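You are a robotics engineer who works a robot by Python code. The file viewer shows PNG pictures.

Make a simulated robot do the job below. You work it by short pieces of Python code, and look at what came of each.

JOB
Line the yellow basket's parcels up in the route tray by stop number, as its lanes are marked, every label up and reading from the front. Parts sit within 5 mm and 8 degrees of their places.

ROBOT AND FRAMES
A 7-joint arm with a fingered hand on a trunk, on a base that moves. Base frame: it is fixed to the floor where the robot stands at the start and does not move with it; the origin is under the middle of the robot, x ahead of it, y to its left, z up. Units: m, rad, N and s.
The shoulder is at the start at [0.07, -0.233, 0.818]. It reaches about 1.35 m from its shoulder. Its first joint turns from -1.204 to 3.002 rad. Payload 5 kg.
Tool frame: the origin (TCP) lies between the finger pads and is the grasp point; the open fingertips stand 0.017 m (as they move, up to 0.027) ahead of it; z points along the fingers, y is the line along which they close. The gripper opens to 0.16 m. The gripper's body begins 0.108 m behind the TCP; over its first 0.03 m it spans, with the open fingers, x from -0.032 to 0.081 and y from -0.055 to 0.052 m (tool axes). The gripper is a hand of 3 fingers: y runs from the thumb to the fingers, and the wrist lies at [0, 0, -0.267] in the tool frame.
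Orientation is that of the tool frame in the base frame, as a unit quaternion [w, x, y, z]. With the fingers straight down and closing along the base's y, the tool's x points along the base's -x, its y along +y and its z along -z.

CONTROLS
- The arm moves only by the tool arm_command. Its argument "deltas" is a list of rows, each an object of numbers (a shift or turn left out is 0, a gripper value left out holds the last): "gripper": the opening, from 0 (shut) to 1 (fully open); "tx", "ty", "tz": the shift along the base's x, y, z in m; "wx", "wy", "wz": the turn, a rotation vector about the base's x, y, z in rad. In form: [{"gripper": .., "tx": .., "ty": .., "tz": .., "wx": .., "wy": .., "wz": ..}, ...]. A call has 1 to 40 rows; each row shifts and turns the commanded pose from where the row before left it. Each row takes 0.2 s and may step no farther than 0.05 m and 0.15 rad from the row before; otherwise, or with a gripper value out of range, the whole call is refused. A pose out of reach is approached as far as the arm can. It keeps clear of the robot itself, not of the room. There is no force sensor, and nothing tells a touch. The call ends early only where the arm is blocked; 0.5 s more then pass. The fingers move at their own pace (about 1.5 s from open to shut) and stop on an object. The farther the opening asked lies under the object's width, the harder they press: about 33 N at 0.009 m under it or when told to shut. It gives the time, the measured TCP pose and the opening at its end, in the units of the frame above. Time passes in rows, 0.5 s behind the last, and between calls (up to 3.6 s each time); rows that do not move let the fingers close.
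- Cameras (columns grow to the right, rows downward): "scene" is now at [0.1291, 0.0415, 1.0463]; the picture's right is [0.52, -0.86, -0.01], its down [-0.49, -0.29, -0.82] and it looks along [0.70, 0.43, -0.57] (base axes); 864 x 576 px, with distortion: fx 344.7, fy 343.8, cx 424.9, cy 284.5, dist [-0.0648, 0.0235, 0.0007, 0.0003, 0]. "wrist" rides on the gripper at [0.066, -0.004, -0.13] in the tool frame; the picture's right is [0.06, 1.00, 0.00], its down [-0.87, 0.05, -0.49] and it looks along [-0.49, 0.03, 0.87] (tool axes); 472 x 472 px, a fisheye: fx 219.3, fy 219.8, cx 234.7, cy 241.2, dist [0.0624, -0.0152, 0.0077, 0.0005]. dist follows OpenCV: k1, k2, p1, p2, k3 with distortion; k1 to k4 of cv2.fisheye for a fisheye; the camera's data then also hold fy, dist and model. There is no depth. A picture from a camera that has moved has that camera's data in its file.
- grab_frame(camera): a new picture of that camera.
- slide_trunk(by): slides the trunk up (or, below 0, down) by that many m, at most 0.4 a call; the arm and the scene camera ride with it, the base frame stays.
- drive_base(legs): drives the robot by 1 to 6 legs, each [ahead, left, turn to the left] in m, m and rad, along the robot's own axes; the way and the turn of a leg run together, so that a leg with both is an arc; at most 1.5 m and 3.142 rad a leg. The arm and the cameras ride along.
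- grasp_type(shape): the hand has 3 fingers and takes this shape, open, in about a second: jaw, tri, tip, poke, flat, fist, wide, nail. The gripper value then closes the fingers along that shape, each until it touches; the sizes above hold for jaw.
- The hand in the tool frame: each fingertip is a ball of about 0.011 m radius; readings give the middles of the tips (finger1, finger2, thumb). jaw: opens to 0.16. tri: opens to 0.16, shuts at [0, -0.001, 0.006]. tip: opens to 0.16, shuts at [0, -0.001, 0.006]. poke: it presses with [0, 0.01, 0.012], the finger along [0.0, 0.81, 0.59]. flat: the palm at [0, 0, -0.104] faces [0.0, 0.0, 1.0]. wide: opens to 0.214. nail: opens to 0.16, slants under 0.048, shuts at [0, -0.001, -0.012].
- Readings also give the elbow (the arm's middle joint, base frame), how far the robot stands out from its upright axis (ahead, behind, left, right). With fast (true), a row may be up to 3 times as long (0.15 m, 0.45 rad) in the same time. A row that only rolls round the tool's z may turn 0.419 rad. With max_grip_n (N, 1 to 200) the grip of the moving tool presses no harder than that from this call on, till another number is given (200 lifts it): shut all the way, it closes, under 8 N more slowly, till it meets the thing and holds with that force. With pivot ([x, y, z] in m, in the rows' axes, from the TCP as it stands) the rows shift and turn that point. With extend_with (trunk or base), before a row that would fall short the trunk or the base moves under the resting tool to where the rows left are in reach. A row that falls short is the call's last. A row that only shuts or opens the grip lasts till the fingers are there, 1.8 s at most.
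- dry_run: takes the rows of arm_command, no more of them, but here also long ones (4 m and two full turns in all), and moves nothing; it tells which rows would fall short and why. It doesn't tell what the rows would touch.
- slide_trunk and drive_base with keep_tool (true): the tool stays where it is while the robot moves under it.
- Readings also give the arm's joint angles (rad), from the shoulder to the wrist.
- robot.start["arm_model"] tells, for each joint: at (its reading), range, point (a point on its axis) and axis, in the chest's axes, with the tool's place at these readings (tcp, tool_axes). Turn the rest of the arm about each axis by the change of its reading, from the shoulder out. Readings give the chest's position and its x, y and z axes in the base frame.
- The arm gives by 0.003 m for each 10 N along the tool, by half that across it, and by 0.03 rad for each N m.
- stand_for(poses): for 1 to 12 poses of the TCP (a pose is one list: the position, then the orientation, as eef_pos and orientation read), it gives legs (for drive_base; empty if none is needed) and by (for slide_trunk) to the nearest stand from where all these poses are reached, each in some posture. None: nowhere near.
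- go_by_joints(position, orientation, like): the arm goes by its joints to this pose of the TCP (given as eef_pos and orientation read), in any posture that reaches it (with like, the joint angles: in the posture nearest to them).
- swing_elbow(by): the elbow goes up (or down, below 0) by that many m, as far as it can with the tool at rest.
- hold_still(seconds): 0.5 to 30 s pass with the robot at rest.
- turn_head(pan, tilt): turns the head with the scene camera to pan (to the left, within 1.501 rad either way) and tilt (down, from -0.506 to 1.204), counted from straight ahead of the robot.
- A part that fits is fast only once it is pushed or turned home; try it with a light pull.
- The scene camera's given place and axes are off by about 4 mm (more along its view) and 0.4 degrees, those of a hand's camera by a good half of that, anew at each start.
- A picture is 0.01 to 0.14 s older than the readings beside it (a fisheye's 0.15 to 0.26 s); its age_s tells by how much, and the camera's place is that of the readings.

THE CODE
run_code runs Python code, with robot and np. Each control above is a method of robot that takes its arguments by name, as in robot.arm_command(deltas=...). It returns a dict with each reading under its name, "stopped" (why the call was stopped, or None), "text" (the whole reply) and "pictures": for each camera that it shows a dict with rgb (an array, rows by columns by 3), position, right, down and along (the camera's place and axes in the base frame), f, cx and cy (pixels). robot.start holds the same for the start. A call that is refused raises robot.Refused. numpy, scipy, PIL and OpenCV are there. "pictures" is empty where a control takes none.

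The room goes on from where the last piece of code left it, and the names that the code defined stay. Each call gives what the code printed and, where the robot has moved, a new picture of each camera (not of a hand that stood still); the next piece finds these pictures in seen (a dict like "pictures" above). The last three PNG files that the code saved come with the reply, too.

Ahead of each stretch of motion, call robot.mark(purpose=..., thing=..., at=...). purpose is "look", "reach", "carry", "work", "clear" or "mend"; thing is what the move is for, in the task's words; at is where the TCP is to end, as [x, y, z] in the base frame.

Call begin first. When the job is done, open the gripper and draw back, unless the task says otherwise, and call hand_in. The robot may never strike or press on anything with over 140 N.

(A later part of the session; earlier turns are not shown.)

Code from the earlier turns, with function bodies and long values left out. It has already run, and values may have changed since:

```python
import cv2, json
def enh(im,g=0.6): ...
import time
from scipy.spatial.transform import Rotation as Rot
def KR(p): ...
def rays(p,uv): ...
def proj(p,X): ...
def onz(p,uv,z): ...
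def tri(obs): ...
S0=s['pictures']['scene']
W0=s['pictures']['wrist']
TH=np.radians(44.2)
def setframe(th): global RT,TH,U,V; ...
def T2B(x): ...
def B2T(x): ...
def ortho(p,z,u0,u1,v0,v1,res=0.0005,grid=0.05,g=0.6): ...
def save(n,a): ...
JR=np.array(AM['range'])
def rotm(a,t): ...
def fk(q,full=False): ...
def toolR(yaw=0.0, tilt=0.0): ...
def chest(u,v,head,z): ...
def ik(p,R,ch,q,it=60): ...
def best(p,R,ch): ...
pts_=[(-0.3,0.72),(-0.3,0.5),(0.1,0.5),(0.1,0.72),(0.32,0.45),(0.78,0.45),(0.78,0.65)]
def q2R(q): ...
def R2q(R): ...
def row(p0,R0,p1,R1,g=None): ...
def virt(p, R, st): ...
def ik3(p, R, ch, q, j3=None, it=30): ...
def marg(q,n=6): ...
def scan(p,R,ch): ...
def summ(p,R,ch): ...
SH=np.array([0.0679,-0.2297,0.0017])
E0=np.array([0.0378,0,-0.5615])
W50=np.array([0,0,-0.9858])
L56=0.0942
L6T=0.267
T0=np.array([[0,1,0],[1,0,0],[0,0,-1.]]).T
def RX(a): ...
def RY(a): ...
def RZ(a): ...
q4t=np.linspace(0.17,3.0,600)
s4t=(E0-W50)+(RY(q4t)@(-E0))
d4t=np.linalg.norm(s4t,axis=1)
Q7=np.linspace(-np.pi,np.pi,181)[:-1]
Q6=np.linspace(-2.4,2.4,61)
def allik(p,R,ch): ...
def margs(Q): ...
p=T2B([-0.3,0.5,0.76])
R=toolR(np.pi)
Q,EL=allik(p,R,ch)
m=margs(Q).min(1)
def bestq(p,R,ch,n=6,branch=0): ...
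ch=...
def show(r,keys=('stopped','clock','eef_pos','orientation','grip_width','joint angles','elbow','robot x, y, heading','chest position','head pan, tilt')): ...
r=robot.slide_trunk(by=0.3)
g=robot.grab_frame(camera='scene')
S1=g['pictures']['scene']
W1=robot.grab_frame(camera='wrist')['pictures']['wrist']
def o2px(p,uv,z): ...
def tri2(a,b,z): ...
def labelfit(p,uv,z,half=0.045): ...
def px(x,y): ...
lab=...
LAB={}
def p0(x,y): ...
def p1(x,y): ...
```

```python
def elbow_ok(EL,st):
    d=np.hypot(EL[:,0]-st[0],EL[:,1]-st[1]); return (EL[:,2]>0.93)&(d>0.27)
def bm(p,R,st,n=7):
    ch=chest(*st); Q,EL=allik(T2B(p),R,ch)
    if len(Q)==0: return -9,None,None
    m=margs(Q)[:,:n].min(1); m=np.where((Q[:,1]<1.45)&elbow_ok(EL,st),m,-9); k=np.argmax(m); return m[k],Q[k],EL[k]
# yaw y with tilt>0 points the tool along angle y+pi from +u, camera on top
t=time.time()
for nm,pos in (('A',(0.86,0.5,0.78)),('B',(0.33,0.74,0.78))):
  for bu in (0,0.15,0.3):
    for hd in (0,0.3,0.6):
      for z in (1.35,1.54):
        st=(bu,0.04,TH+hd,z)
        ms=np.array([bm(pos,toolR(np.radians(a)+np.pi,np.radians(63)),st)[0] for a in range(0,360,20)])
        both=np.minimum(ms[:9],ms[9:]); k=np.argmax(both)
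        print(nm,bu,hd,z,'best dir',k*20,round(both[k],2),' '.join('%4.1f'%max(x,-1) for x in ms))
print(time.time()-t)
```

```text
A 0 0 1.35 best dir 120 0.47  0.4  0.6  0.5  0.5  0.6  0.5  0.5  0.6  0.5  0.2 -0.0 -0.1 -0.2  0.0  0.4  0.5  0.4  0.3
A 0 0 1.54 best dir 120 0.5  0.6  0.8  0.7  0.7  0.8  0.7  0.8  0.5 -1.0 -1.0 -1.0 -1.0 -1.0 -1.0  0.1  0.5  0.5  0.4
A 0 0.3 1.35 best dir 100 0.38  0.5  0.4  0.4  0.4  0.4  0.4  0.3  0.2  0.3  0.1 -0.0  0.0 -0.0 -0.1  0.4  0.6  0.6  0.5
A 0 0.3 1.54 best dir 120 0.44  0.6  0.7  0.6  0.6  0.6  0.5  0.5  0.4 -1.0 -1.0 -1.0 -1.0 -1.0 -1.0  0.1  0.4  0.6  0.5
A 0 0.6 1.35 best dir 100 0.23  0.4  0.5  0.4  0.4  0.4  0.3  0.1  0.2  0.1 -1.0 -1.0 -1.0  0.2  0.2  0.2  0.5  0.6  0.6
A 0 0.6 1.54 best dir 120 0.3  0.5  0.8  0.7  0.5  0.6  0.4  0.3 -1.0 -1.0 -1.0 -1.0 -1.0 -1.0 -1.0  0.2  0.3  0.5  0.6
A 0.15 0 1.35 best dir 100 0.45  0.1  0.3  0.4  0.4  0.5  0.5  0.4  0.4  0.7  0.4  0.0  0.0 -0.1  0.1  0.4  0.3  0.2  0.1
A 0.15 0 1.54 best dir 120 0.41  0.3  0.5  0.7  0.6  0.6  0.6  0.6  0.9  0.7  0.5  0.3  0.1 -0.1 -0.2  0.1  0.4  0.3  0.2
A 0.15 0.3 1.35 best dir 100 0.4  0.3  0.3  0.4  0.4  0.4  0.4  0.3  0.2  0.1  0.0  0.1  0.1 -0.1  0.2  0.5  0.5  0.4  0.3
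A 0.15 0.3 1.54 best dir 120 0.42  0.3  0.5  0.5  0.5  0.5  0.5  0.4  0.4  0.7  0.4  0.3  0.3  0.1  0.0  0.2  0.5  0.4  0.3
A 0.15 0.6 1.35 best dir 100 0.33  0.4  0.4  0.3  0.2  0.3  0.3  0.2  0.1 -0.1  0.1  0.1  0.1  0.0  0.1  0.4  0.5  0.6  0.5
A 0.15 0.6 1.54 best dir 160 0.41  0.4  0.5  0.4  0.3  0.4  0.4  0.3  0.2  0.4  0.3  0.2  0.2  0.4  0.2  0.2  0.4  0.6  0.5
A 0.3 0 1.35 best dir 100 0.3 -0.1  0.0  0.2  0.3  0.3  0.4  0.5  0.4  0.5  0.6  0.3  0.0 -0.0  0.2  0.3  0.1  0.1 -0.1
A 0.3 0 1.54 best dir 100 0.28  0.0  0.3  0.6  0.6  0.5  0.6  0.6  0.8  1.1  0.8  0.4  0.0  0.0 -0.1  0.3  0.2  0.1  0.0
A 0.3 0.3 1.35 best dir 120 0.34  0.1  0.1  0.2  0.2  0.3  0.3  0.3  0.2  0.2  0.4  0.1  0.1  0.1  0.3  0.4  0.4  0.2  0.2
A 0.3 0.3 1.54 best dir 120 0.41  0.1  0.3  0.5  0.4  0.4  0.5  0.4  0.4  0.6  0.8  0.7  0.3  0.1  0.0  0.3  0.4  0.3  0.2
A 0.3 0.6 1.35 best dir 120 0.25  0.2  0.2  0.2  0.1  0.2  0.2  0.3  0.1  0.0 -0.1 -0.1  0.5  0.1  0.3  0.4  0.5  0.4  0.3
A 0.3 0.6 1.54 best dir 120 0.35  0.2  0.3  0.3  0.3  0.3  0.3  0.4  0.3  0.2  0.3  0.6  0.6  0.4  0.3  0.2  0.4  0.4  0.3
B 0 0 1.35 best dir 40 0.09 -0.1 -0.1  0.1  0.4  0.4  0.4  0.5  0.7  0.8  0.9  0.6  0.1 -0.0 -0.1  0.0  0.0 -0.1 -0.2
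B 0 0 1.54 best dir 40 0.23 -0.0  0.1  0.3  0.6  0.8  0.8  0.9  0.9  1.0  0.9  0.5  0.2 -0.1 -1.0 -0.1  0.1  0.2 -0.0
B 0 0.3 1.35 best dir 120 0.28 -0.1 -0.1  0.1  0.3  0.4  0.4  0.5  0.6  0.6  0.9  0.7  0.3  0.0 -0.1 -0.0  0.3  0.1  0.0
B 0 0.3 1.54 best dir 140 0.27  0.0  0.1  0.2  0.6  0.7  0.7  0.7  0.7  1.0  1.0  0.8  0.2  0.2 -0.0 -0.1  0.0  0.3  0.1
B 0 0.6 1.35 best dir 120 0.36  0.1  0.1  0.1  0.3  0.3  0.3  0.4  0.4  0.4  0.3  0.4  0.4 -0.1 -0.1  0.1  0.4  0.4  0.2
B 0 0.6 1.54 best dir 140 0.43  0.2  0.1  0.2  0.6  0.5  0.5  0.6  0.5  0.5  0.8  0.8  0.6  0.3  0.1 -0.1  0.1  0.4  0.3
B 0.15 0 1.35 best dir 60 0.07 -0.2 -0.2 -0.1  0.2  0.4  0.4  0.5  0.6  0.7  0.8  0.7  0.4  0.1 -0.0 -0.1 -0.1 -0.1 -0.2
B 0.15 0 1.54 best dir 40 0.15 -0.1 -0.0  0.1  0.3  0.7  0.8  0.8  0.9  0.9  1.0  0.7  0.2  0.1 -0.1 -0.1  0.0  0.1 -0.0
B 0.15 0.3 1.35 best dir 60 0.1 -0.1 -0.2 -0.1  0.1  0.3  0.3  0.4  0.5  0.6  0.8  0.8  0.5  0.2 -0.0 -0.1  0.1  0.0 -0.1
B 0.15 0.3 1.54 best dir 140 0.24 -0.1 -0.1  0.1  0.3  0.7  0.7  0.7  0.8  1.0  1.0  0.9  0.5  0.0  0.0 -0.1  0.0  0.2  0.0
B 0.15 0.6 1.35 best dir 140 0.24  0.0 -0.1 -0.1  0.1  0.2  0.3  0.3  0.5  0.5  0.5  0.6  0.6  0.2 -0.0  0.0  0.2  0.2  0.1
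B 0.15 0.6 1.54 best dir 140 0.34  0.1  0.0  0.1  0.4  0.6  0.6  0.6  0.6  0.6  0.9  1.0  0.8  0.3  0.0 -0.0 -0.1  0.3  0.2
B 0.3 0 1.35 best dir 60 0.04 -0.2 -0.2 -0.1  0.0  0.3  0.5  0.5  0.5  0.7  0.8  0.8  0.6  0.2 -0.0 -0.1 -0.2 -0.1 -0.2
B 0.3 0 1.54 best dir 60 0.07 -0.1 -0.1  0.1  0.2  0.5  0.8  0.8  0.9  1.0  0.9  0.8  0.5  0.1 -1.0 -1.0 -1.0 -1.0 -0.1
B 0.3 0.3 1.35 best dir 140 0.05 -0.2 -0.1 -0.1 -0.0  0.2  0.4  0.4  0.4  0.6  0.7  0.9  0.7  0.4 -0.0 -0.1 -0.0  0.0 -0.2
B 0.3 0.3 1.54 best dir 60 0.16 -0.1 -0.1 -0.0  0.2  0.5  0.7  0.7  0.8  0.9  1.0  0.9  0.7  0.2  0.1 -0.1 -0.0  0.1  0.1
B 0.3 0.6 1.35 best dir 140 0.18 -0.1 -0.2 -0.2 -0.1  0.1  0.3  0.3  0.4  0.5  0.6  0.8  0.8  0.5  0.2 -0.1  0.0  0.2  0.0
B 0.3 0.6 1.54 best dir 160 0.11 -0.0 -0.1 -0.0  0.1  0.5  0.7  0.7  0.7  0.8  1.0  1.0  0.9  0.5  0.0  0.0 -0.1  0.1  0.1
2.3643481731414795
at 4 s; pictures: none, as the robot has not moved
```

```python
D2R=np.pi/180
def pointR(dirdeg,tiltdeg): # tool x (camera side) points to dirdeg when upright; tilt>0 swings the fingers toward dirdeg
    return toolR(dirdeg*D2R+np.pi,tiltdeg*D2R)
UN={'U1':(-0.25,0.605),'U2':(-0.075,0.605),'U3':(0.105,0.605),'U4':(-0.255,0.534),'U5':(-0.13,0.463),'U6':(-0.012,0.463)}
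groups={'pickV':[((u,v,0.78),pointR(0,0)) for u,v in [(-0.25,0.685),(-0.245,0.463),(0.1,0.463),(0.1,0.68)]],
'placeV0':[((u,v,0.79),pointR(0,0)) for u,v in [(0.28,0.43),(0.69,0.43),(0.28,0.59),(0.69,0.59)]],
'placeV180':[((u,v,0.79),pointR(180,0)) for u,v in [(0.28,0.43),(0.69,0.43),(0.28,0.59),(0.69,0.59)]],
'pickF':[((u,v,0.77),pointR(270,-25)) for u,v in [UN['U1'],UN['U3'],UN['U4'],UN['U6']]],
'pickB':[((u,v,0.77),pointR(90,-25)) for u,v in [UN['U1'],UN['U3'],UN['U4'],UN['U6']]],
's340':[((u,v,0.78),pointR(340,65)) for u,v in [(0.82,0.42),(0.93,0.42),(0.82,0.6),(0.93,0.6)]],
's160':[((u,v,0.78),pointR(160,65)) for u,v in [(0.82,0.42),(0.93,0.42),(0.82,0.6),(0.93,0.6)]],
'plF':[((u,v,0.78),pointR(270,-25)) for u,v in [(0.28,0.43),(0.69,0.43),(0.28,0.59),(0.69,0.59)]],
'plB':[((u,v,0.78),pointR(90,-25)) for u,v in [(0.28,0.43),(0.69,0.43),(0.28,0.59),(0.69,0.59)]]}
print(list(groups))
for bu in (0,0.08,0.16):
  for bv in (-0.04,0.04):
    for hd in (0,0.15,0.3):
      for z in (1.4,1.52):
        st=(bu,bv,TH+hd,z)
        o=[min(bm(p,R,st)[0] for p,R in g) for g in groups.values()]
        print(bu,bv,hd,z,' '.join('%5.2f'%max(x,-1) for x in o),'  min %.2f'%min(o))
```

```text
['pickV', 'placeV0', 'placeV180', 'pickF', 'pickB', 's340', 's160', 'plF', 'plB']
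0 -0.04 0 1.4  0.27  0.28  0.23  0.24  0.20  0.28 -1.00  0.16  0.27   min -9.00
0 -0.04 0 1.52  0.26  0.47  0.42  0.45  0.12  0.33 -1.00  0.37  0.34   min -9.00
0 -0.04 0.15 1.4  0.31  0.22  0.21  0.25  0.36  0.36 -1.00  0.12  0.31   min -9.00
0 -0.04 0.15 1.52  0.39  0.43  0.43  0.48  0.32  0.38 -1.00  0.33  0.35   min -9.00
0 -0.04 0.3 1.4  0.26  0.18  0.18  0.23  0.37  0.45 -1.00  0.09  0.28   min -9.00
0 -0.04 0.3 1.52  0.42  0.33  0.27  0.44  0.43  0.45 -1.00  0.31  0.34   min -9.00
0 0.04 0 1.4  0.23  0.14  0.14  0.19  0.27  0.28 -1.00  0.06  0.30   min -9.00
0 0.04 0 1.52  0.28  0.36  0.36  0.43  0.22  0.31 -1.00  0.29  0.35   min -9.00
0 0.04 0.15 1.4  0.19  0.10  0.10  0.16  0.35  0.36 -1.00 -0.38  0.27   min -9.00
0 0.04 0.15 1.52  0.35  0.32  0.28  0.40  0.39  0.36 -1.00  0.26  0.38   min -9.00
0 0.04 0.3 1.4  0.13  0.01  0.01  0.15  0.40  0.43 -1.00 -1.00  0.17   min -9.00
0 0.04 0.3 1.52  0.35  0.29  0.29  0.38  0.43  0.42 -1.00  0.26  0.36   min -9.00
0.08 -0.04 0 1.4  0.15  0.28  0.03  0.25  0.03  0.18 -1.00  0.16  0.29   min -9.00
0.08 -0.04 0 1.52  0.10  0.45  0.28  0.33 -0.07  0.24 -1.00  0.36  0.36   min -9.00
0.08 -0.04 0.15 1.4  0.29  0.22  0.03  0.23  0.24  0.27 -1.00  0.11  0.31   min -9.00
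0.08 -0.04 0.15 1.52  0.28  0.42  0.28  0.43  0.13  0.28 -1.00  0.32  0.37   min -9.00
0.08 -0.04 0.3 1.4  0.30  0.16  0.01  0.25  0.36  0.35 -1.00  0.07  0.34   min -9.00
0.08 -0.04 0.3 1.52  0.41  0.33  0.28  0.45  0.36  0.36 -1.00  0.29  0.35   min -9.00
0.08 0.04 0 1.4  0.15  0.14 -0.06  0.20  0.13  0.17  0.30  0.06  0.32   min -0.06
0.08 0.04 0 1.52  0.17  0.36  0.24  0.36  0.06  0.20 -1.00  0.28  0.35   min -9.00
0.08 0.04 0.15 1.4  0.23  0.04 -0.02  0.17  0.30  0.26  0.30 -1.00  0.27   min -9.00
0.08 0.04 0.15 1.52  0.27  0.31  0.27  0.40  0.25  0.26 -1.00  0.26  0.37   min -9.00
0.08 0.04 0.3 1.4  0.19 -0.36 -0.36  0.18  0.41  0.32  0.14 -0.00  0.23   min -0.36
0.08 0.04 0.3 1.52  0.36  0.28  0.27  0.37  0.42  0.32 -1.00  0.25  0.35   min -9.00
0.16 -0.04 0 1.4 -0.04  0.29 -0.03  0.18 -0.18  0.08  0.51  0.18  0.28   min -0.18
0.16 -0.04 0 1.52 -0.06  0.42  0.19  0.19 -0.18  0.12 -1.00  0.40  0.34   min -9.00
0.16 -0.04 0.15 1.4  0.17  0.24 -0.03  0.23  0.04  0.18  0.39  0.14  0.32   min -0.03
0.16 -0.04 0.15 1.52  0.10  0.43  0.20  0.30 -0.05  0.20 -1.00  0.35  0.37   min -9.00
0.16 -0.04 0.3 1.4  0.30  0.18 -0.03  0.21  0.28  0.25  0.20  0.09  0.36   min -0.03
0.16 -0.04 0.3 1.52  0.30  0.33  0.22  0.42  0.15  0.27 -1.00  0.31  0.36   min -9.00
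0.16 0.04 0 1.4  0.03  0.17  0.03  0.16 -0.05  0.08  0.47  0.09  0.30   min -0.05
0.16 0.04 0 1.52  0.00  0.38  0.22  0.22 -0.16  0.11  0.37  0.32  0.32   min -0.16
0.16 0.04 0.15 1.4  0.15  0.11  0.00  0.14  0.15  0.16  0.23 -0.14  0.33   min -0.14
0.16 0.04 0.15 1.52  0.17  0.33  0.21  0.33  0.04  0.18  0.40  0.30  0.39   min 0.04
0.16 0.04 0.3 1.4  0.25  0.07 -0.03  0.14  0.34  0.22  0.11 -1.00  0.29   min -9.00
0.16 0.04 0.3 1.52  0.28  0.25  0.21  0.35  0.27  0.24  0.36  0.27  0.37   min 0.21
at 4 s; pictures: none, as the robot has not moved
```

```python
ZB=0.753
# name: u,v,yaw(deg),L,D,ztop
PC={14:[-0.248,0.683,1.5,0.093,0.05,0.794],51:[-0.121,0.675,-4.3,0.08,0.05,0.7806],27:[-0.016,0.676,2.3,0.071,0.05,0.788],45:[0.094,0.674,1,0.089,0.05,0.7903],
'U1':[-0.255,0.606,1,0.062,0.05,0.787],7:[-0.163,0.605,4.3,0.07,0.05,0.798],'U2':[-0.073,0.604,2,0.06,0.05,0.780],42:[0.014,0.604,2,0.068,0.05,0.786],'U3':[0.105,0.605,4,0.071,0.05,0.780],
'U4':[-0.255,0.535,3,0.06,0.05,0.794],11:[-0.168,0.534,-1.7,0.056,0.05,0.786],38:[-0.073,0.532,-2.8,0.074,0.05,0.784],2:[0.022,0.533,-3.6,0.061,0.05,0.790],54:[0.110,0.532,3,0.057,0.05,0.794],
30:[-0.24,0.461,-0.5,0.088,0.05,0.80],'U5':[-0.127,0.461,4,0.087,0.05,0.7805],'U6':[-0.012,0.462,-2,0.085,0.05,0.794],21:[0.099,0.461,0,0.08,0.05,0.796]}
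def corners(b,z):
    u,v,y,L,D=b[:5]; c,s_=np.cos(y*D2R),np.sin(y*D2R)
    return np.array([[u+c*a*L/2-s_*e*D/2,v+s_*a*L/2+c*e*D/2,z] for a,e in((-1,-1),(1,-1),(1,1),(-1,1))])
def tile(p,b,hw=0.06,hh=0.045,res=0.0003,g=0.5,draw=True,zb=ZB):
    u0,v1=b[0]-hw,b[1]+hh
    o=ortho(p,b[5],u0,b[0]+hw-1e-6,b[1]-hh+1e-6,v1,res=res,grid=0,g=g)
    if draw:
        for z,col in((b[5],(0,255,255)),(zb,(255,0,255))):
            c=B2T(onz(p,proj(p,T2B(corners(b,z))),b[5]))
            pts=np.c_[(c[:,0]-u0)/res,(v1-c[:,1])/res]
            for i in range(4):
                a,e=pts[i],pts[(i+1)%4]
                for t in np.linspace(0,1,14): 
                    x=a+(e-a)*t; cv2.circle(o,(int(round(x[0])),int(round(x[1]))),1,col,-1)
    return o
def sheet(p,names,ncol=4,**k):
    ts=[]
    for n in names:
        o=tile(p,PC[n],**k); cv2.putText(o,str(n),(4,20),0,0.7,(255,0,0),2); ts.append(o)
    while len(ts)%ncol: ts.append(np.zeros_like(ts[0]))
    return np.vstack([np.hstack(ts[i:i+ncol]) for i in range(0,len(ts),ncol)])
save('a.png',sheet(S0,list(PC))); save('b.png',sheet(S1,list(PC)))
```

```text
at 4 s; pictures: a.png, b.png
```

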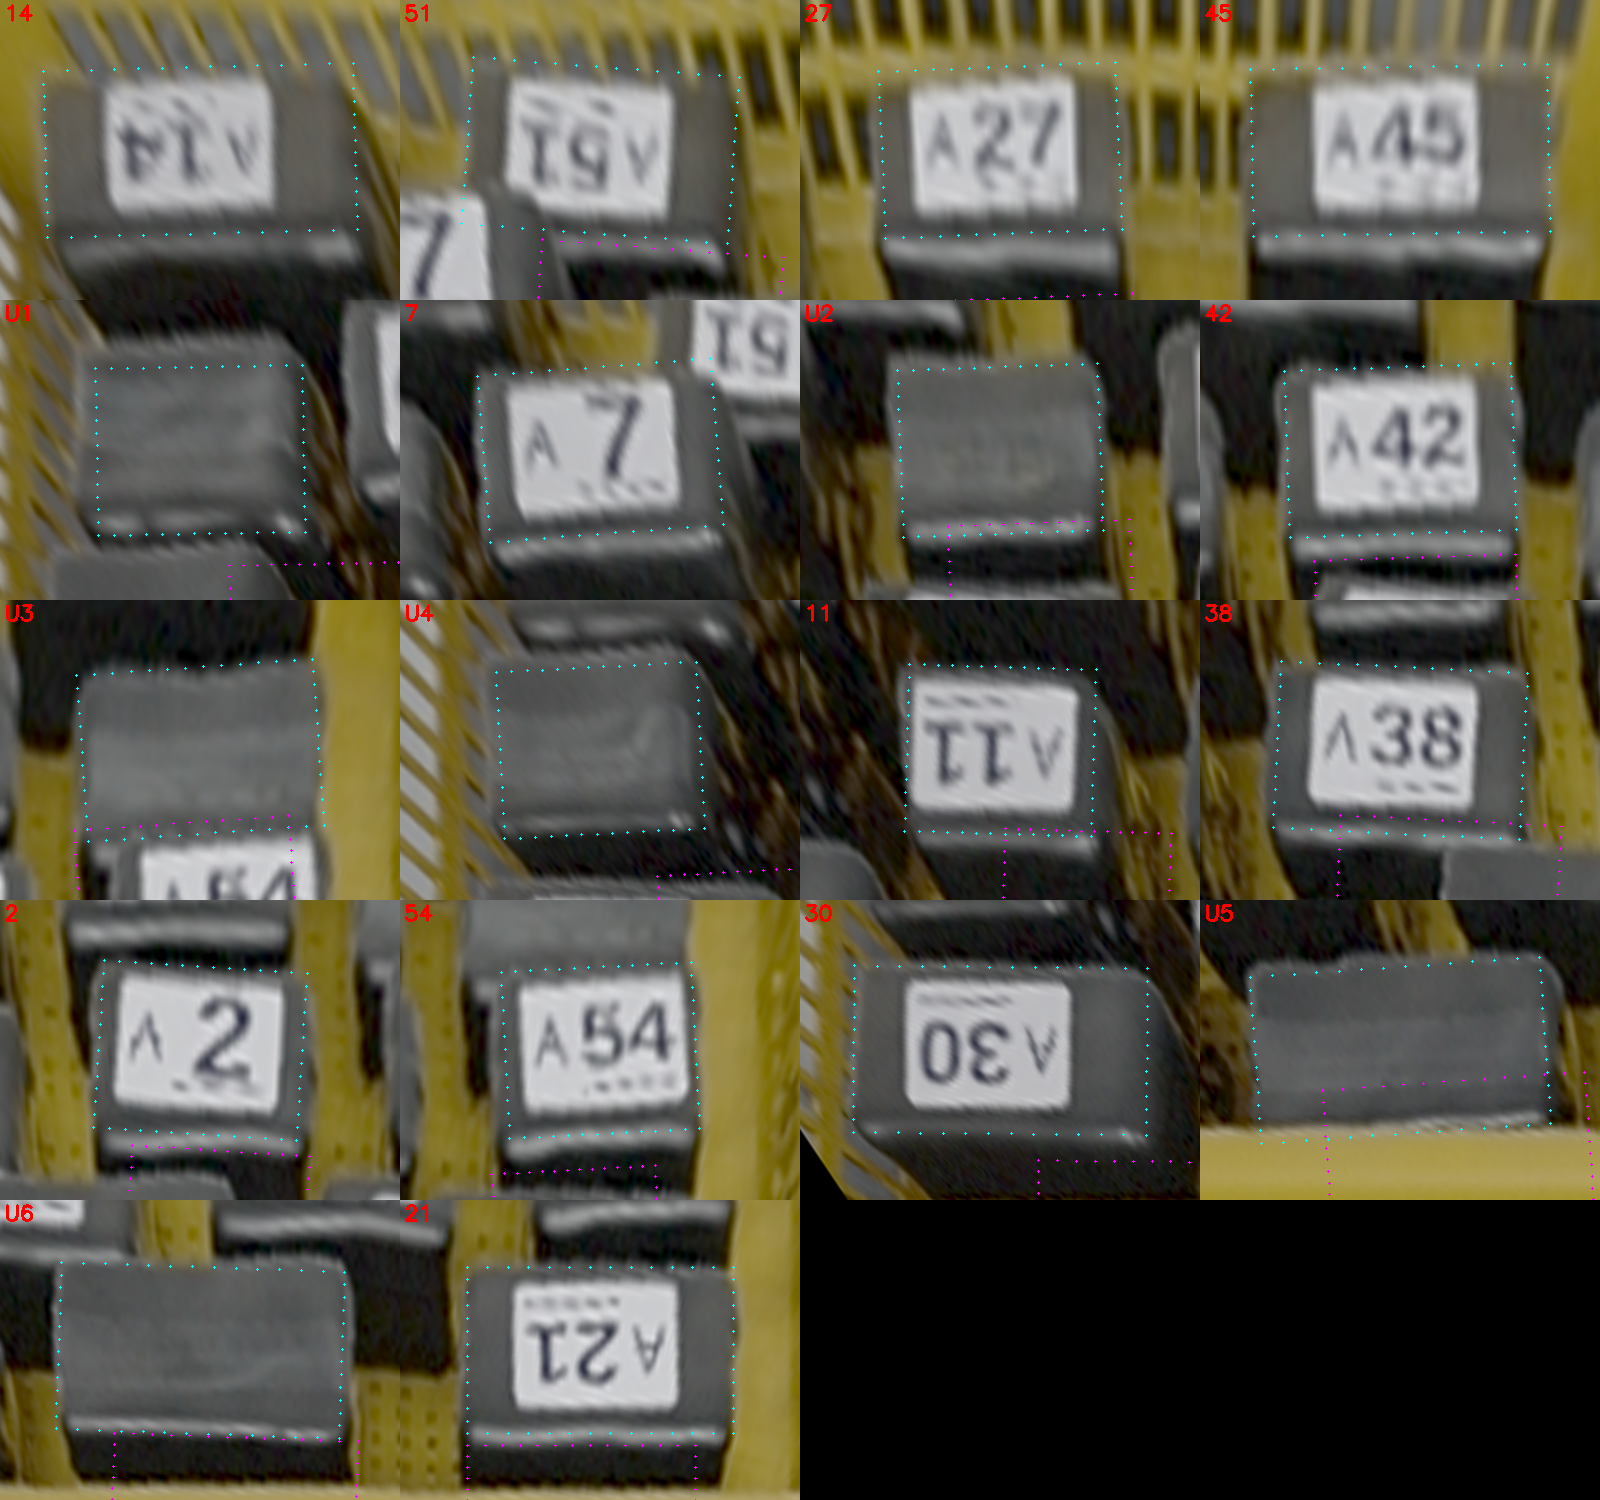

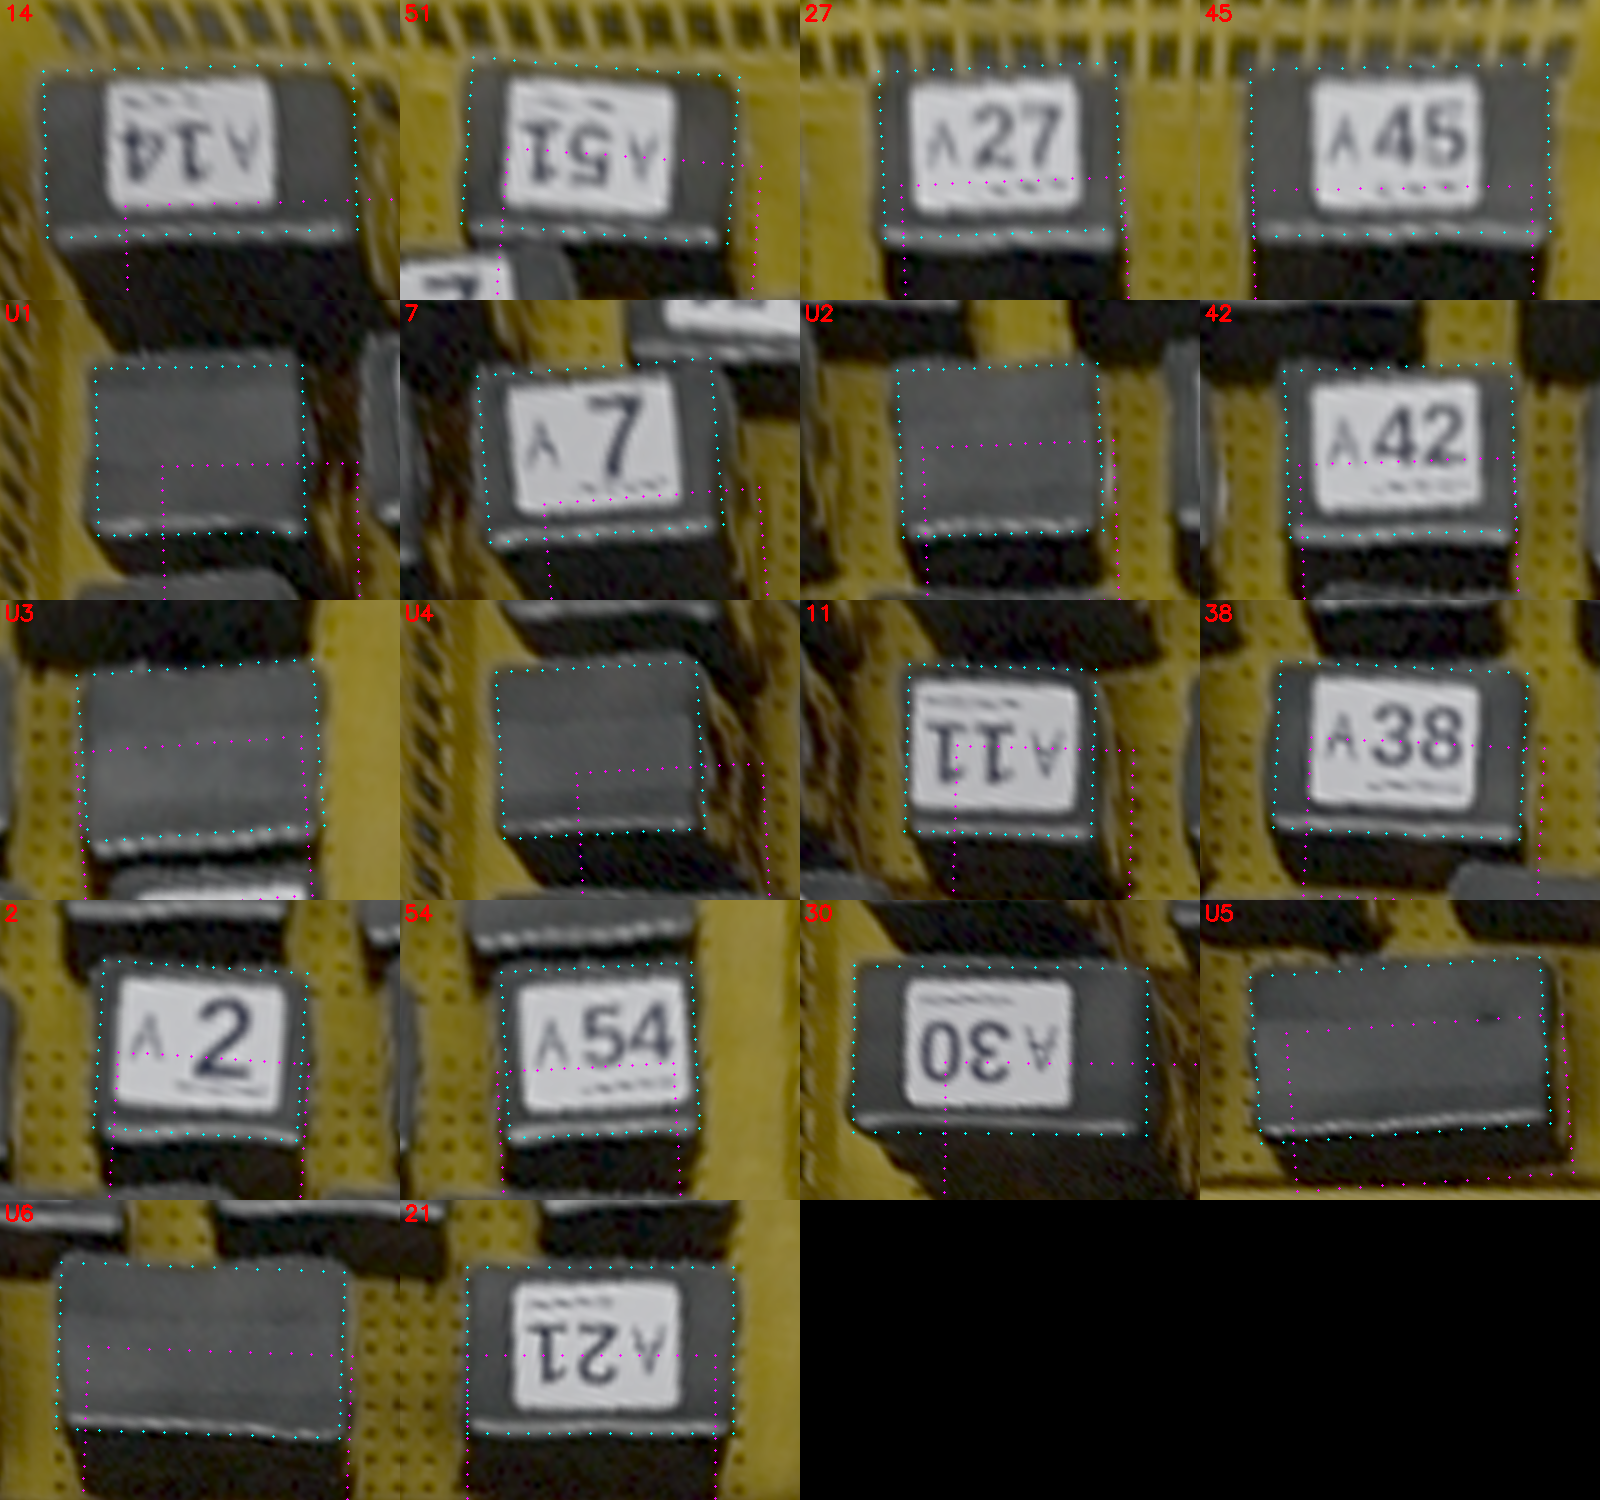

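```python
PICS={'S0':S0,'S1':S1,'W0':W0,'W1':W1}
def grab(cam,name=None):
    p=robot.grab_frame(camera=cam)['pictures'][cam]
    if name: PICS[name]=p
    return p
robot.mark(purpose='reach',thing="the yellow basket's parcels",at=[0.70,0.235,1.67])
r=robot.drive_base(legs=[[0,0,float(TH+0.2)]]); show(r)
r=robot.turn_head(pan=-0.42,tilt=1.0); show(r)
S2=grab('scene','S2'); W2=grab('wrist','W2')
r=robot.slide_trunk(by=0.4); show(r); LAST=r
S3=grab('scene','S3')
save('a.png',enh(S2['rgb'])); save('b.png',cv2.resize(enh(W2['rgb'],0.8),None,fx=2,fy=2,interpolation=cv2.INTER_CUBIC))
```

```text
{'stopped': None, 'clock': 7.0, 'eef_pos': [0.6999, 0.2356, 1.2742], 'orientation': [-0.001, -0.468, 0.884, 0.001], 'grip_width': 0.1598, 'joint angles': [-0.096, 2.564, 0.374, 1.775, -1.459, 0.993, 0.518], 'elbow': [0.5223, -0.1729, 1.5923], 'robot x, y, heading': [0.0007, -0.001, 0.982], 'chest position': [0.0068, -0.0012, 1.1175], 'head pan, tilt': [0.543, 0.604]}
{'stopped': None, 'clock': 8.7, 'eef_pos': [0.7002, 0.2357, 1.274], 'orientation': [-0.001, -0.467, 0.884, 0.001], 'grip_width': 0.1598, 'joint angles': [-0.096, 2.564, 0.375, 1.775, -1.457, 0.993, 0.52], 'elbow': [0.5223, -0.1729, 1.5923], 'robot x, y, heading': [0.0007, -0.001, 0.98], 'chest position': [0.0068, -0.0011, 1.1175], 'head pan, tilt': [-0.421, 1.0]}
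{'stopped': None, 'clock': 14.0, 'eef_pos': [0.7014, 0.2358, 1.6724], 'orientation': [-0.002, -0.468, 0.884, 0.0], 'grip_width': 0.1598, 'joint angles': [-0.096, 2.562, 0.377, 1.78, -1.456, 0.991, 0.525], 'elbow': [0.5213, -0.171, 1.993], 'robot x, y, heading': [0.0007, -0.001, 0.98], 'chest position': [0.0073, -0.0017, 1.5181], 'head pan, tilt': [-0.421, 1.0]}
at 14 s; pictures: scene, wrist, a.png, b.png
```

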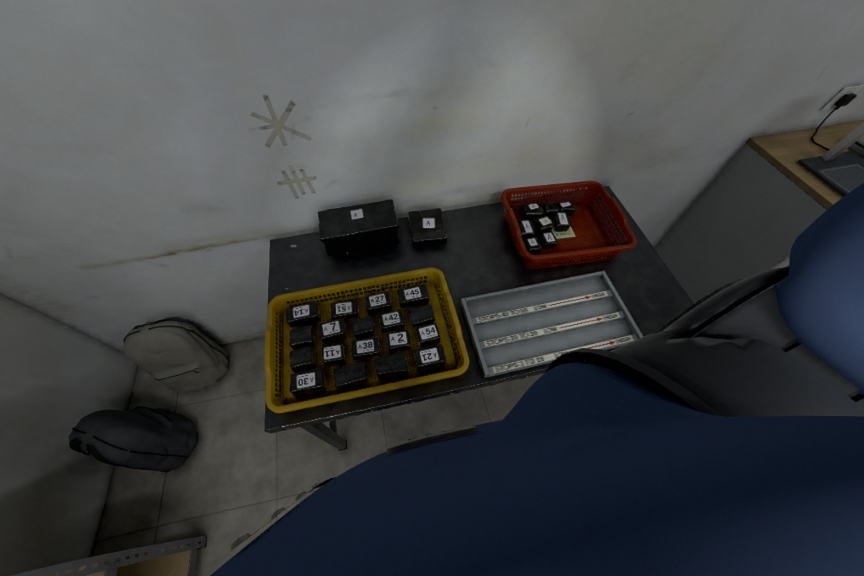

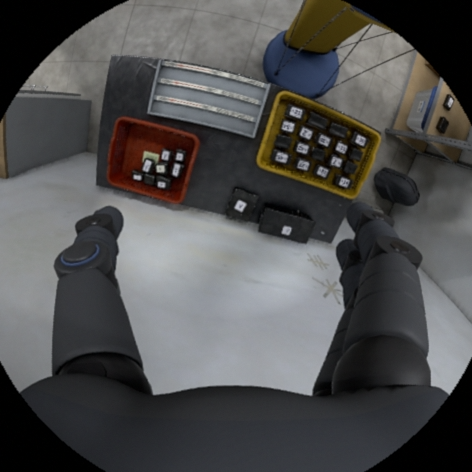

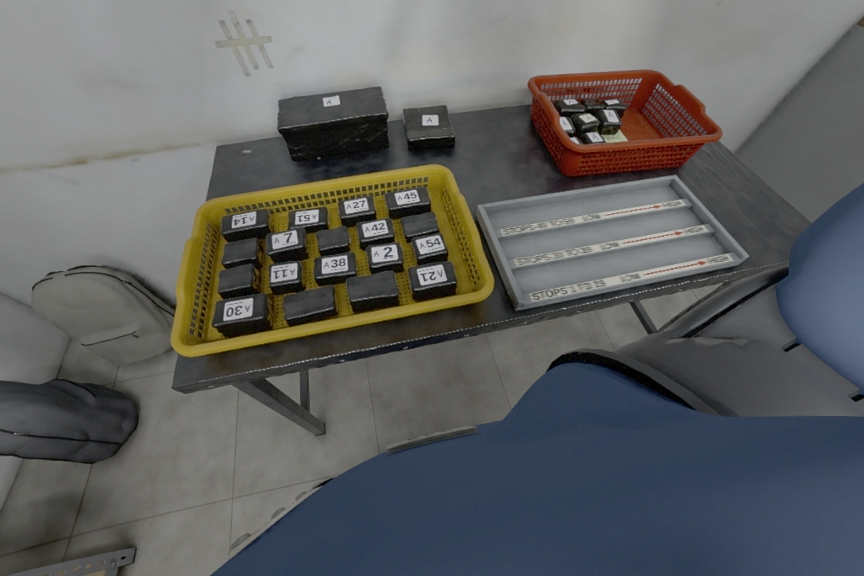

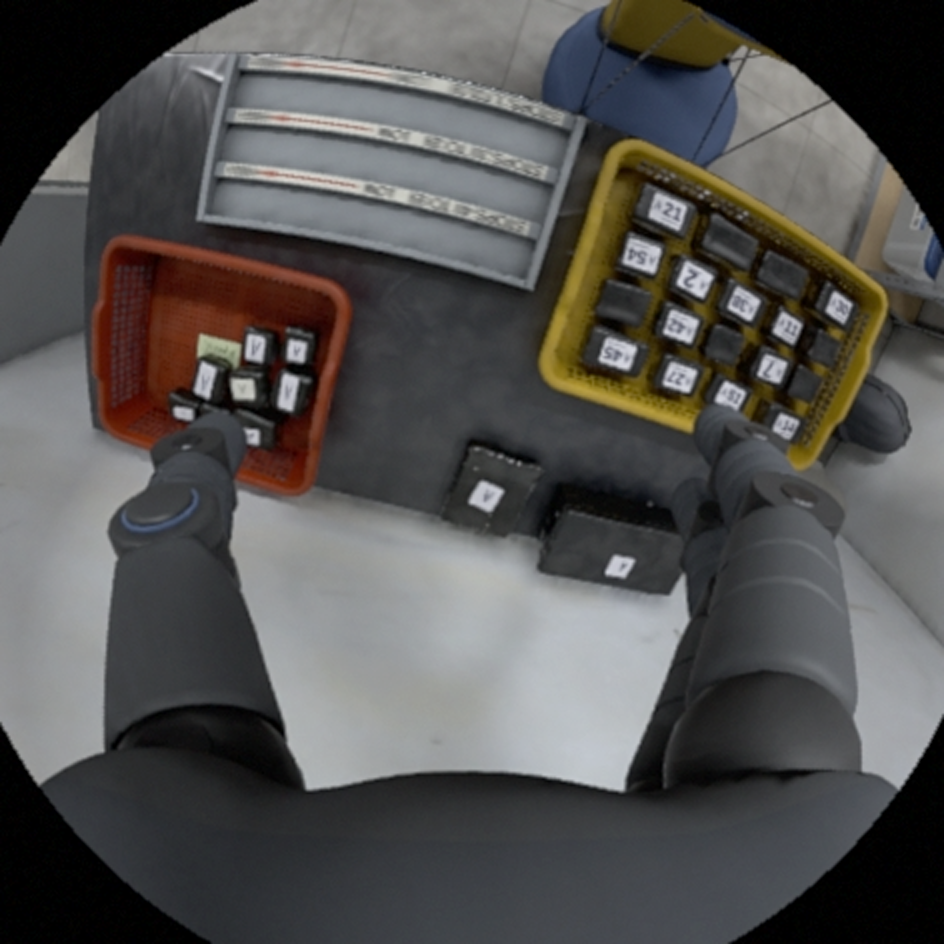

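```python
PICS['W3']=seen['wrist']
def curch(r):
    return np.array(r['chest position']),np.array(r['chest axes']).T
CH=curch(LAST); print(CH, LAST['chest axes'])
def fam(p,R,step=6):
    Q,EL=allik(T2B(p),R,CH); m=margs(Q).min(1)
    ok=np.nonzero((m>0.05)&(Q[:,1]<1.5))[0]
    for k in ok[::step]: print('   ',Q[k].round(2),EL[k].round(2),round(m[k],2))
for nm,p,R in [('above',(0.03,0.58,1.0),pointR(270,0)),('pickF',(0.105,0.605,0.78),pointR(270,-22)),('pickB',(0.105,0.605,0.78),pointR(90,-22)),('set',(0.93,0.42,0.78),pointR(0,66))]:
    print(nm); fam(p,R)
```

```text
(array([ 0.0073, -0.0017,  1.5181]), array([[ 0.5631, -0.8264,  0.0052],
       [ 0.8264,  0.5631, -0.0004],
       [-0.0026,  0.0045,  1.    ]])) [[0.5631, 0.8264, -0.0026], [-0.8264, 0.5631, 0.0045], [0.0052, -0.0004, 1.0]]
above
    [ 1.52  0.66 -1.89  2.16 -1.3  -0.23  1.68] [0.43 0.63 1.48] 0.17
pickF
    [-0.15 -0.34  0.06  1.98  1.1  -1.19 -2.69] [0.04 0.03 0.99] 0.07
    [-0.18 -0.17 -0.1   1.98  1.11 -1.27 -2.48] [0.13 0.03 0.97] 0.24
    [-0.19 -0.04 -0.2   1.99  1.05 -1.32 -2.27] [0.2  0.04 0.96] 0.37
    [-0.2   0.05 -0.26  2.    0.93 -1.36 -2.06] [0.25 0.04 0.96] 0.46
    [-0.21  0.12 -0.29  2.01  0.79 -1.38 -1.85] [0.29 0.05 0.96] 0.51
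    [-0.21  0.18 -0.3   2.01  0.61 -1.39 -1.64] [0.32 0.05 0.97] 0.5
    [-0.22  0.22 -0.3   2.02  0.42 -1.4  -1.43] [0.34 0.05 0.97] 0.49
    [-0.22  0.25 -0.29  2.03  0.22 -1.41 -1.22] [0.36 0.06 0.98] 0.49
    [-0.22  0.28 -0.27  2.03  0.01 -1.41 -1.01] [0.38 0.07 0.98] 0.49
    [-0.2   0.31 -0.26  2.03 -0.2  -1.41 -0.8 ] [0.39 0.08 0.98] 0.49
    [-0.18  0.34 -0.25  2.02 -0.4  -1.4  -0.59] [0.4  0.09 0.99] 0.49
    [-0.16  0.37 -0.26  2.01 -0.59 -1.39 -0.38] [0.42 0.11 0.99] 0.5
    [-0.12  0.41 -0.28  2.01 -0.77 -1.38 -0.17] [0.43 0.13 1.  ] 0.51
    [-0.07  0.46 -0.34  2.   -0.92 -1.36  0.03] [0.45 0.16 1.01] 0.52
    [-0.01  0.53 -0.42  1.99 -1.04 -1.33  0.24] [0.47 0.2  1.02] 0.43
    [ 0.09  0.62 -0.58  1.98 -1.1  -1.27  0.45] [0.51 0.25 1.05] 0.36
    [ 0.26  0.73 -0.82  1.98 -1.1  -1.2   0.66] [0.54 0.32 1.1 ] 0.36
    [ 0.53  0.82 -1.19  1.99 -1.05 -1.11  0.87] [0.55 0.41 1.17] 0.42
    [ 0.89  0.83 -1.67  2.   -0.94 -1.02  1.08] [0.53 0.5  1.26] 0.52
    [ 1.23  0.72 -2.14  2.   -0.79 -0.93  1.29] [0.47 0.59 1.35] 0.42
pickB
    [ 1.09  0.68 -1.71  1.58 -1.31 -0.04 -2.06] [0.45 0.58 1.3 ] 0.15
    [ 1.47  0.52 -2.38  1.64 -0.83  0.23 -1.85] [0.37 0.65 1.44] 0.19
set
    [-0.62  1.01 -0.21  1.47  0.65 -1.36 -2.93] [0.71 0.07 1.25] 0.07
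    [-0.63  1.06 -0.22  1.48  0.46 -1.39 -2.72] [0.72 0.08 1.27] 0.28
    [-0.64  1.1  -0.23  1.5   0.27 -1.4  -2.51] [0.73 0.09 1.28] 0.49
    [-0.63  1.13 -0.24  1.5   0.06 -1.41 -2.3 ] [0.73 0.1  1.3 ] 0.52
    [-0.61  1.17 -0.27  1.5  -0.14 -1.41 -2.09] [0.74 0.12 1.31] 0.54
    [-0.56  1.2  -0.32  1.49 -0.34 -1.4  -1.88] [0.74 0.14 1.31] 0.59
    [-0.48  1.23 -0.41  1.48 -0.53 -1.38 -1.68] [0.74 0.16 1.32] 0.63
    [-0.36  1.26 -0.56  1.46 -0.71 -1.35 -1.47] [0.74 0.19 1.33] 0.65
    [-0.16  1.29 -0.81  1.44 -0.87 -1.31 -1.26] [0.74 0.22 1.33] 0.6
    [ 0.15  1.31 -1.2   1.42 -0.99 -1.24 -1.05] [0.73 0.26 1.34] 0.48
    [ 0.57  1.3  -1.74  1.41 -1.06 -1.14 -0.84] [0.72 0.32 1.35] 0.4
    [ 0.94  1.21 -2.29  1.4  -1.08 -1.   -0.63] [0.69 0.38 1.36] 0.28
    [ 0.94  0.23  2.41  1.49 -0.37 -0.22  0.52] [0.28 0.56 1.17] 0.15
    [ 0.79  0.1   2.18  1.5  -0.17 -0.18  0.73] [0.23 0.51 1.11] 0.38
    [ 0.63  0.01  1.94  1.5   0.04 -0.16  0.94] [0.19 0.43 1.06] 0.41
    [ 0.44 -0.03  1.68  1.5   0.24 -0.19  1.15] [0.19 0.35 1.01] 0.37
    [ 0.25 -0.03  1.42  1.49  0.44 -0.25  1.36] [0.21 0.26 0.97] 0.37
    [ 0.06  0.02  1.15  1.47  0.63 -0.34  1.57] [0.25 0.17 0.96] 0.42
    [-0.12  0.12  0.89  1.45  0.79 -0.47  1.78] [0.32 0.09 0.97] 0.52
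    [-0.27  0.26  0.64  1.43  0.93 -0.63  1.99] [0.4  0.04 0.99] 0.53
    [-0.39  0.42  0.41  1.41  1.03 -0.81  2.2 ] [0.49 0.01 1.04] 0.43
    [-0.47  0.58  0.2   1.4   1.08 -0.98  2.41] [0.56 0.   1.09] 0.39
    [-0.52  0.72  0.04  1.41  1.07 -1.12  2.62] [0.62 0.02 1.13] 0.38
    [-0.56  0.83 -0.08  1.42  1.   -1.23  2.83] [0.66 0.03 1.17] 0.17
at 14 s; pictures: none, as the robot has not moved
```

```python
def pose(r): return np.array(r['eef_pos']),q2R(r['orientation'])
def like_for(p,R,qref):
    Q,EL=allik(T2B(p),R,CH); m=margs(Q).min(1)
    c=np.where(m>0.15,np.linalg.norm(Q-qref,axis=1)-2*m,99); k=np.argmin(c); return Q[k],m[k],EL[k]
p=np.array([0.0,0.53,0.97]); R=pointR(270,-20)
q,m,el=like_for(p,R,np.array([0.89,0.83,-1.67,2.0,-0.94,-1.02,1.08])); print(q,m,el)
robot.mark(purpose='reach',thing='label-down parcel at the right of the yellow basket',at=T2B([0.105,0.605,0.775]).round(3).tolist())
r=robot.go_by_joints(position=T2B(p).tolist(),orientation=[float(x) for x in R2q(R)],like=q.tolist()); show(r); LAST=r
print(r['fingertips'])
W4=grab('wrist','W4'); S4=grab('scene','S4')
save('a.png',ortho(W4,0.788,-0.36,0.26,0.38,0.8,res=0.0004,g=0.7))
```

```text
[ 1.6678  0.2862 -2.3084  2.3293 -1.1789 -0.6848  2.1991] 0.18395151093783735 [0.2377 0.6783 1.5442]
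Traceback (most recent call last):
  File "code15", line 8, in <module>
    r=robot.go_by_joints(position=T2B(p).tolist(),orientation=[float(x) for x in R2q(R)],like=q.tolist()); show(r); LAST=r
Refused: it found no way there; nothing moved
at 14 s; pictures: scene, wrist
```

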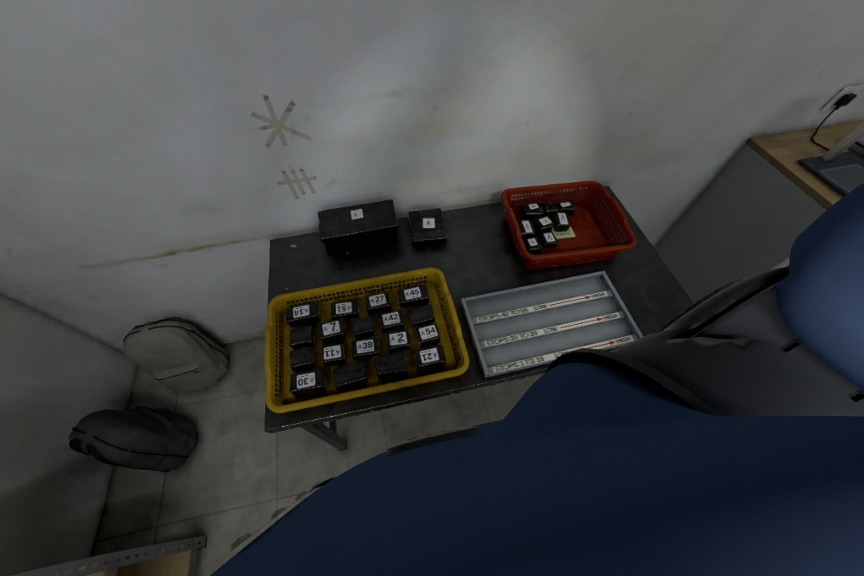

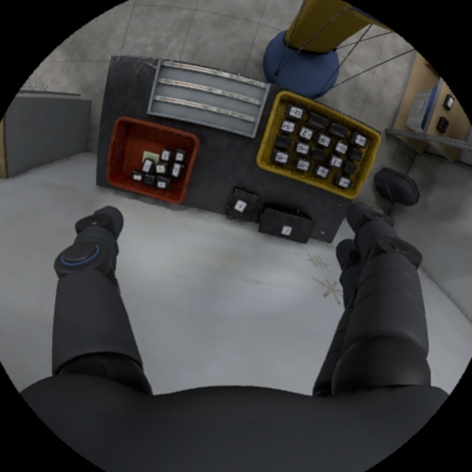

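```python
def dry(wps,start=None):
    p0,R0=start or pose(LAST); rows=[]
    for p,R in wps:
        p1=T2B(p); rows.append(row(p0,R0,p1,R)); p0,R0=p1,R
    r=robot.dry_run(deltas=rows); return r['text'].split('\nfingertips')[0]
print(B2T(pose(LAST)[0]))
for mid in [(0.32,0.6,1.0),(0.5,0.55,1.0),(0.65,0.55,1.0),(0.32,0.7,0.95)]:
    print(mid,dry([(mid,pointR(270,-20)),((0.05,0.55,0.92),pointR(270,-20)),((0.105,0.605,0.775),pointR(270,-22))]))
print(dry([((0.05,0.55,0.92),pointR(270,-20))]))
qn=np.array(LAST['joint angles'])
def jdev(qa,qb):
    P=np.array([B2T(CH[1]@fk(qa+(qb-qa)*t)[0]+CH[0]) for t in np.linspace(0,1,21)])
    d=P[-1]-P[0]; d/=np.linalg.norm(d); x=P-P[0]
    return np.linalg.norm(x-np.outer(x@d,d),axis=1).max(),P[:,2].min()-P[-1,2]
for p in [(0.05,0.55,0.92),(0.1,0.6,0.95),(0.32,0.6,1.0),(0.5,0.55,1.0)]:
    Q,EL=allik(T2B(p),pointR(270,-20),CH); m=margs(Q).min(1); print(p)
    for k in np.nonzero(m>0.15)[0][::6]: print('  ',Q[k].round(2),EL[k].round(2),round(m[k],2),np.round(jdev(qn,Q[k]),2))
```

```text
[0.3199 0.6672 1.6724]
(0.32, 0.6, 1.0) would fall short: row 2, 3 (row 2: joint 1, 2 at its end (1 is at the shoulder); short by 0.172 m and 0.0 rad; another posture of the arm reaches the last pose; with extend_with the robot looks for a place from which the rows are in reach)
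(0.5, 0.55, 1.0) every row is in reach
(0.65, 0.55, 1.0) every row is in reach
(0.32, 0.7, 0.95) would fall short: row 2, 3 (row 2: joint 1, 2 at its end (1 is at the shoulder); short by 0.212 m and 0.0 rad; another posture of the arm reaches the last pose; with extend_with the robot looks for a place from which the rows are in reach)
would fall short: row 1 (row 1: joint 1, 2 at its end (1 is at the shoulder); short by 0.155 m and 0.087 rad; another posture of the arm reaches the last pose; with extend_with the robot looks for a place from which the rows are in reach)
(0.05, 0.55, 0.92)
   [ 0.49  0.72 -1.38  2.27  1.25 -1.84 -1.22] [0.51 0.39 1.12] 0.17 [0.39 0.  ]
   [-0.01  0.5  -0.67  2.29  0.43 -1.77 -1.01] [0.45 0.19 1.01] 0.23 [0.37 0.  ]
   [-0.18  0.2  -0.28  2.29 -0.24 -1.76 -0.8 ] [0.33 0.07 0.97] 0.22 [ 0.36 -0.01]
   [-0.19 -0.22  0.11  2.27 -1.01 -1.81 -0.59] [0.12 0.03 0.97] 0.19 [ 0.36 -0.02]
(0.1, 0.6, 0.95)
   [ 0.12  0.6  -0.73  2.27  0.9  -1.84 -1.4 ] [0.49 0.26 1.05] 0.16 [0.36 0.  ]
   [-0.11  0.25 -0.25  2.28  0.14 -1.81 -1.19] [0.35 0.12 0.97] 0.2 [0.34 0.  ]
   [-0.13 -0.14  0.12  2.28 -0.59 -1.82 -0.98] [0.15 0.07 0.96] 0.19 [ 0.33 -0.  ]
(0.32, 0.6, 1.0)
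   [ 1.44  1.35 -1.92  2.34 -1.05 -0.67  1.05] [0.72 0.38 1.48] 0.17 [0.34 0.  ]
(0.5, 0.55, 1.0)
   [-0.97  1.2   0.69  2.27 -1.12 -0.54  0.45] [0.77 0.09 1.39] 0.18 [0.12 0.  ]
   [ 0.29  1.8  -1.01  2.28 -0.56 -0.47  0.56] [0.76 0.22 1.61] 0.23 [0.19 0.  ]
at 14 s; pictures: scene, wrist
```

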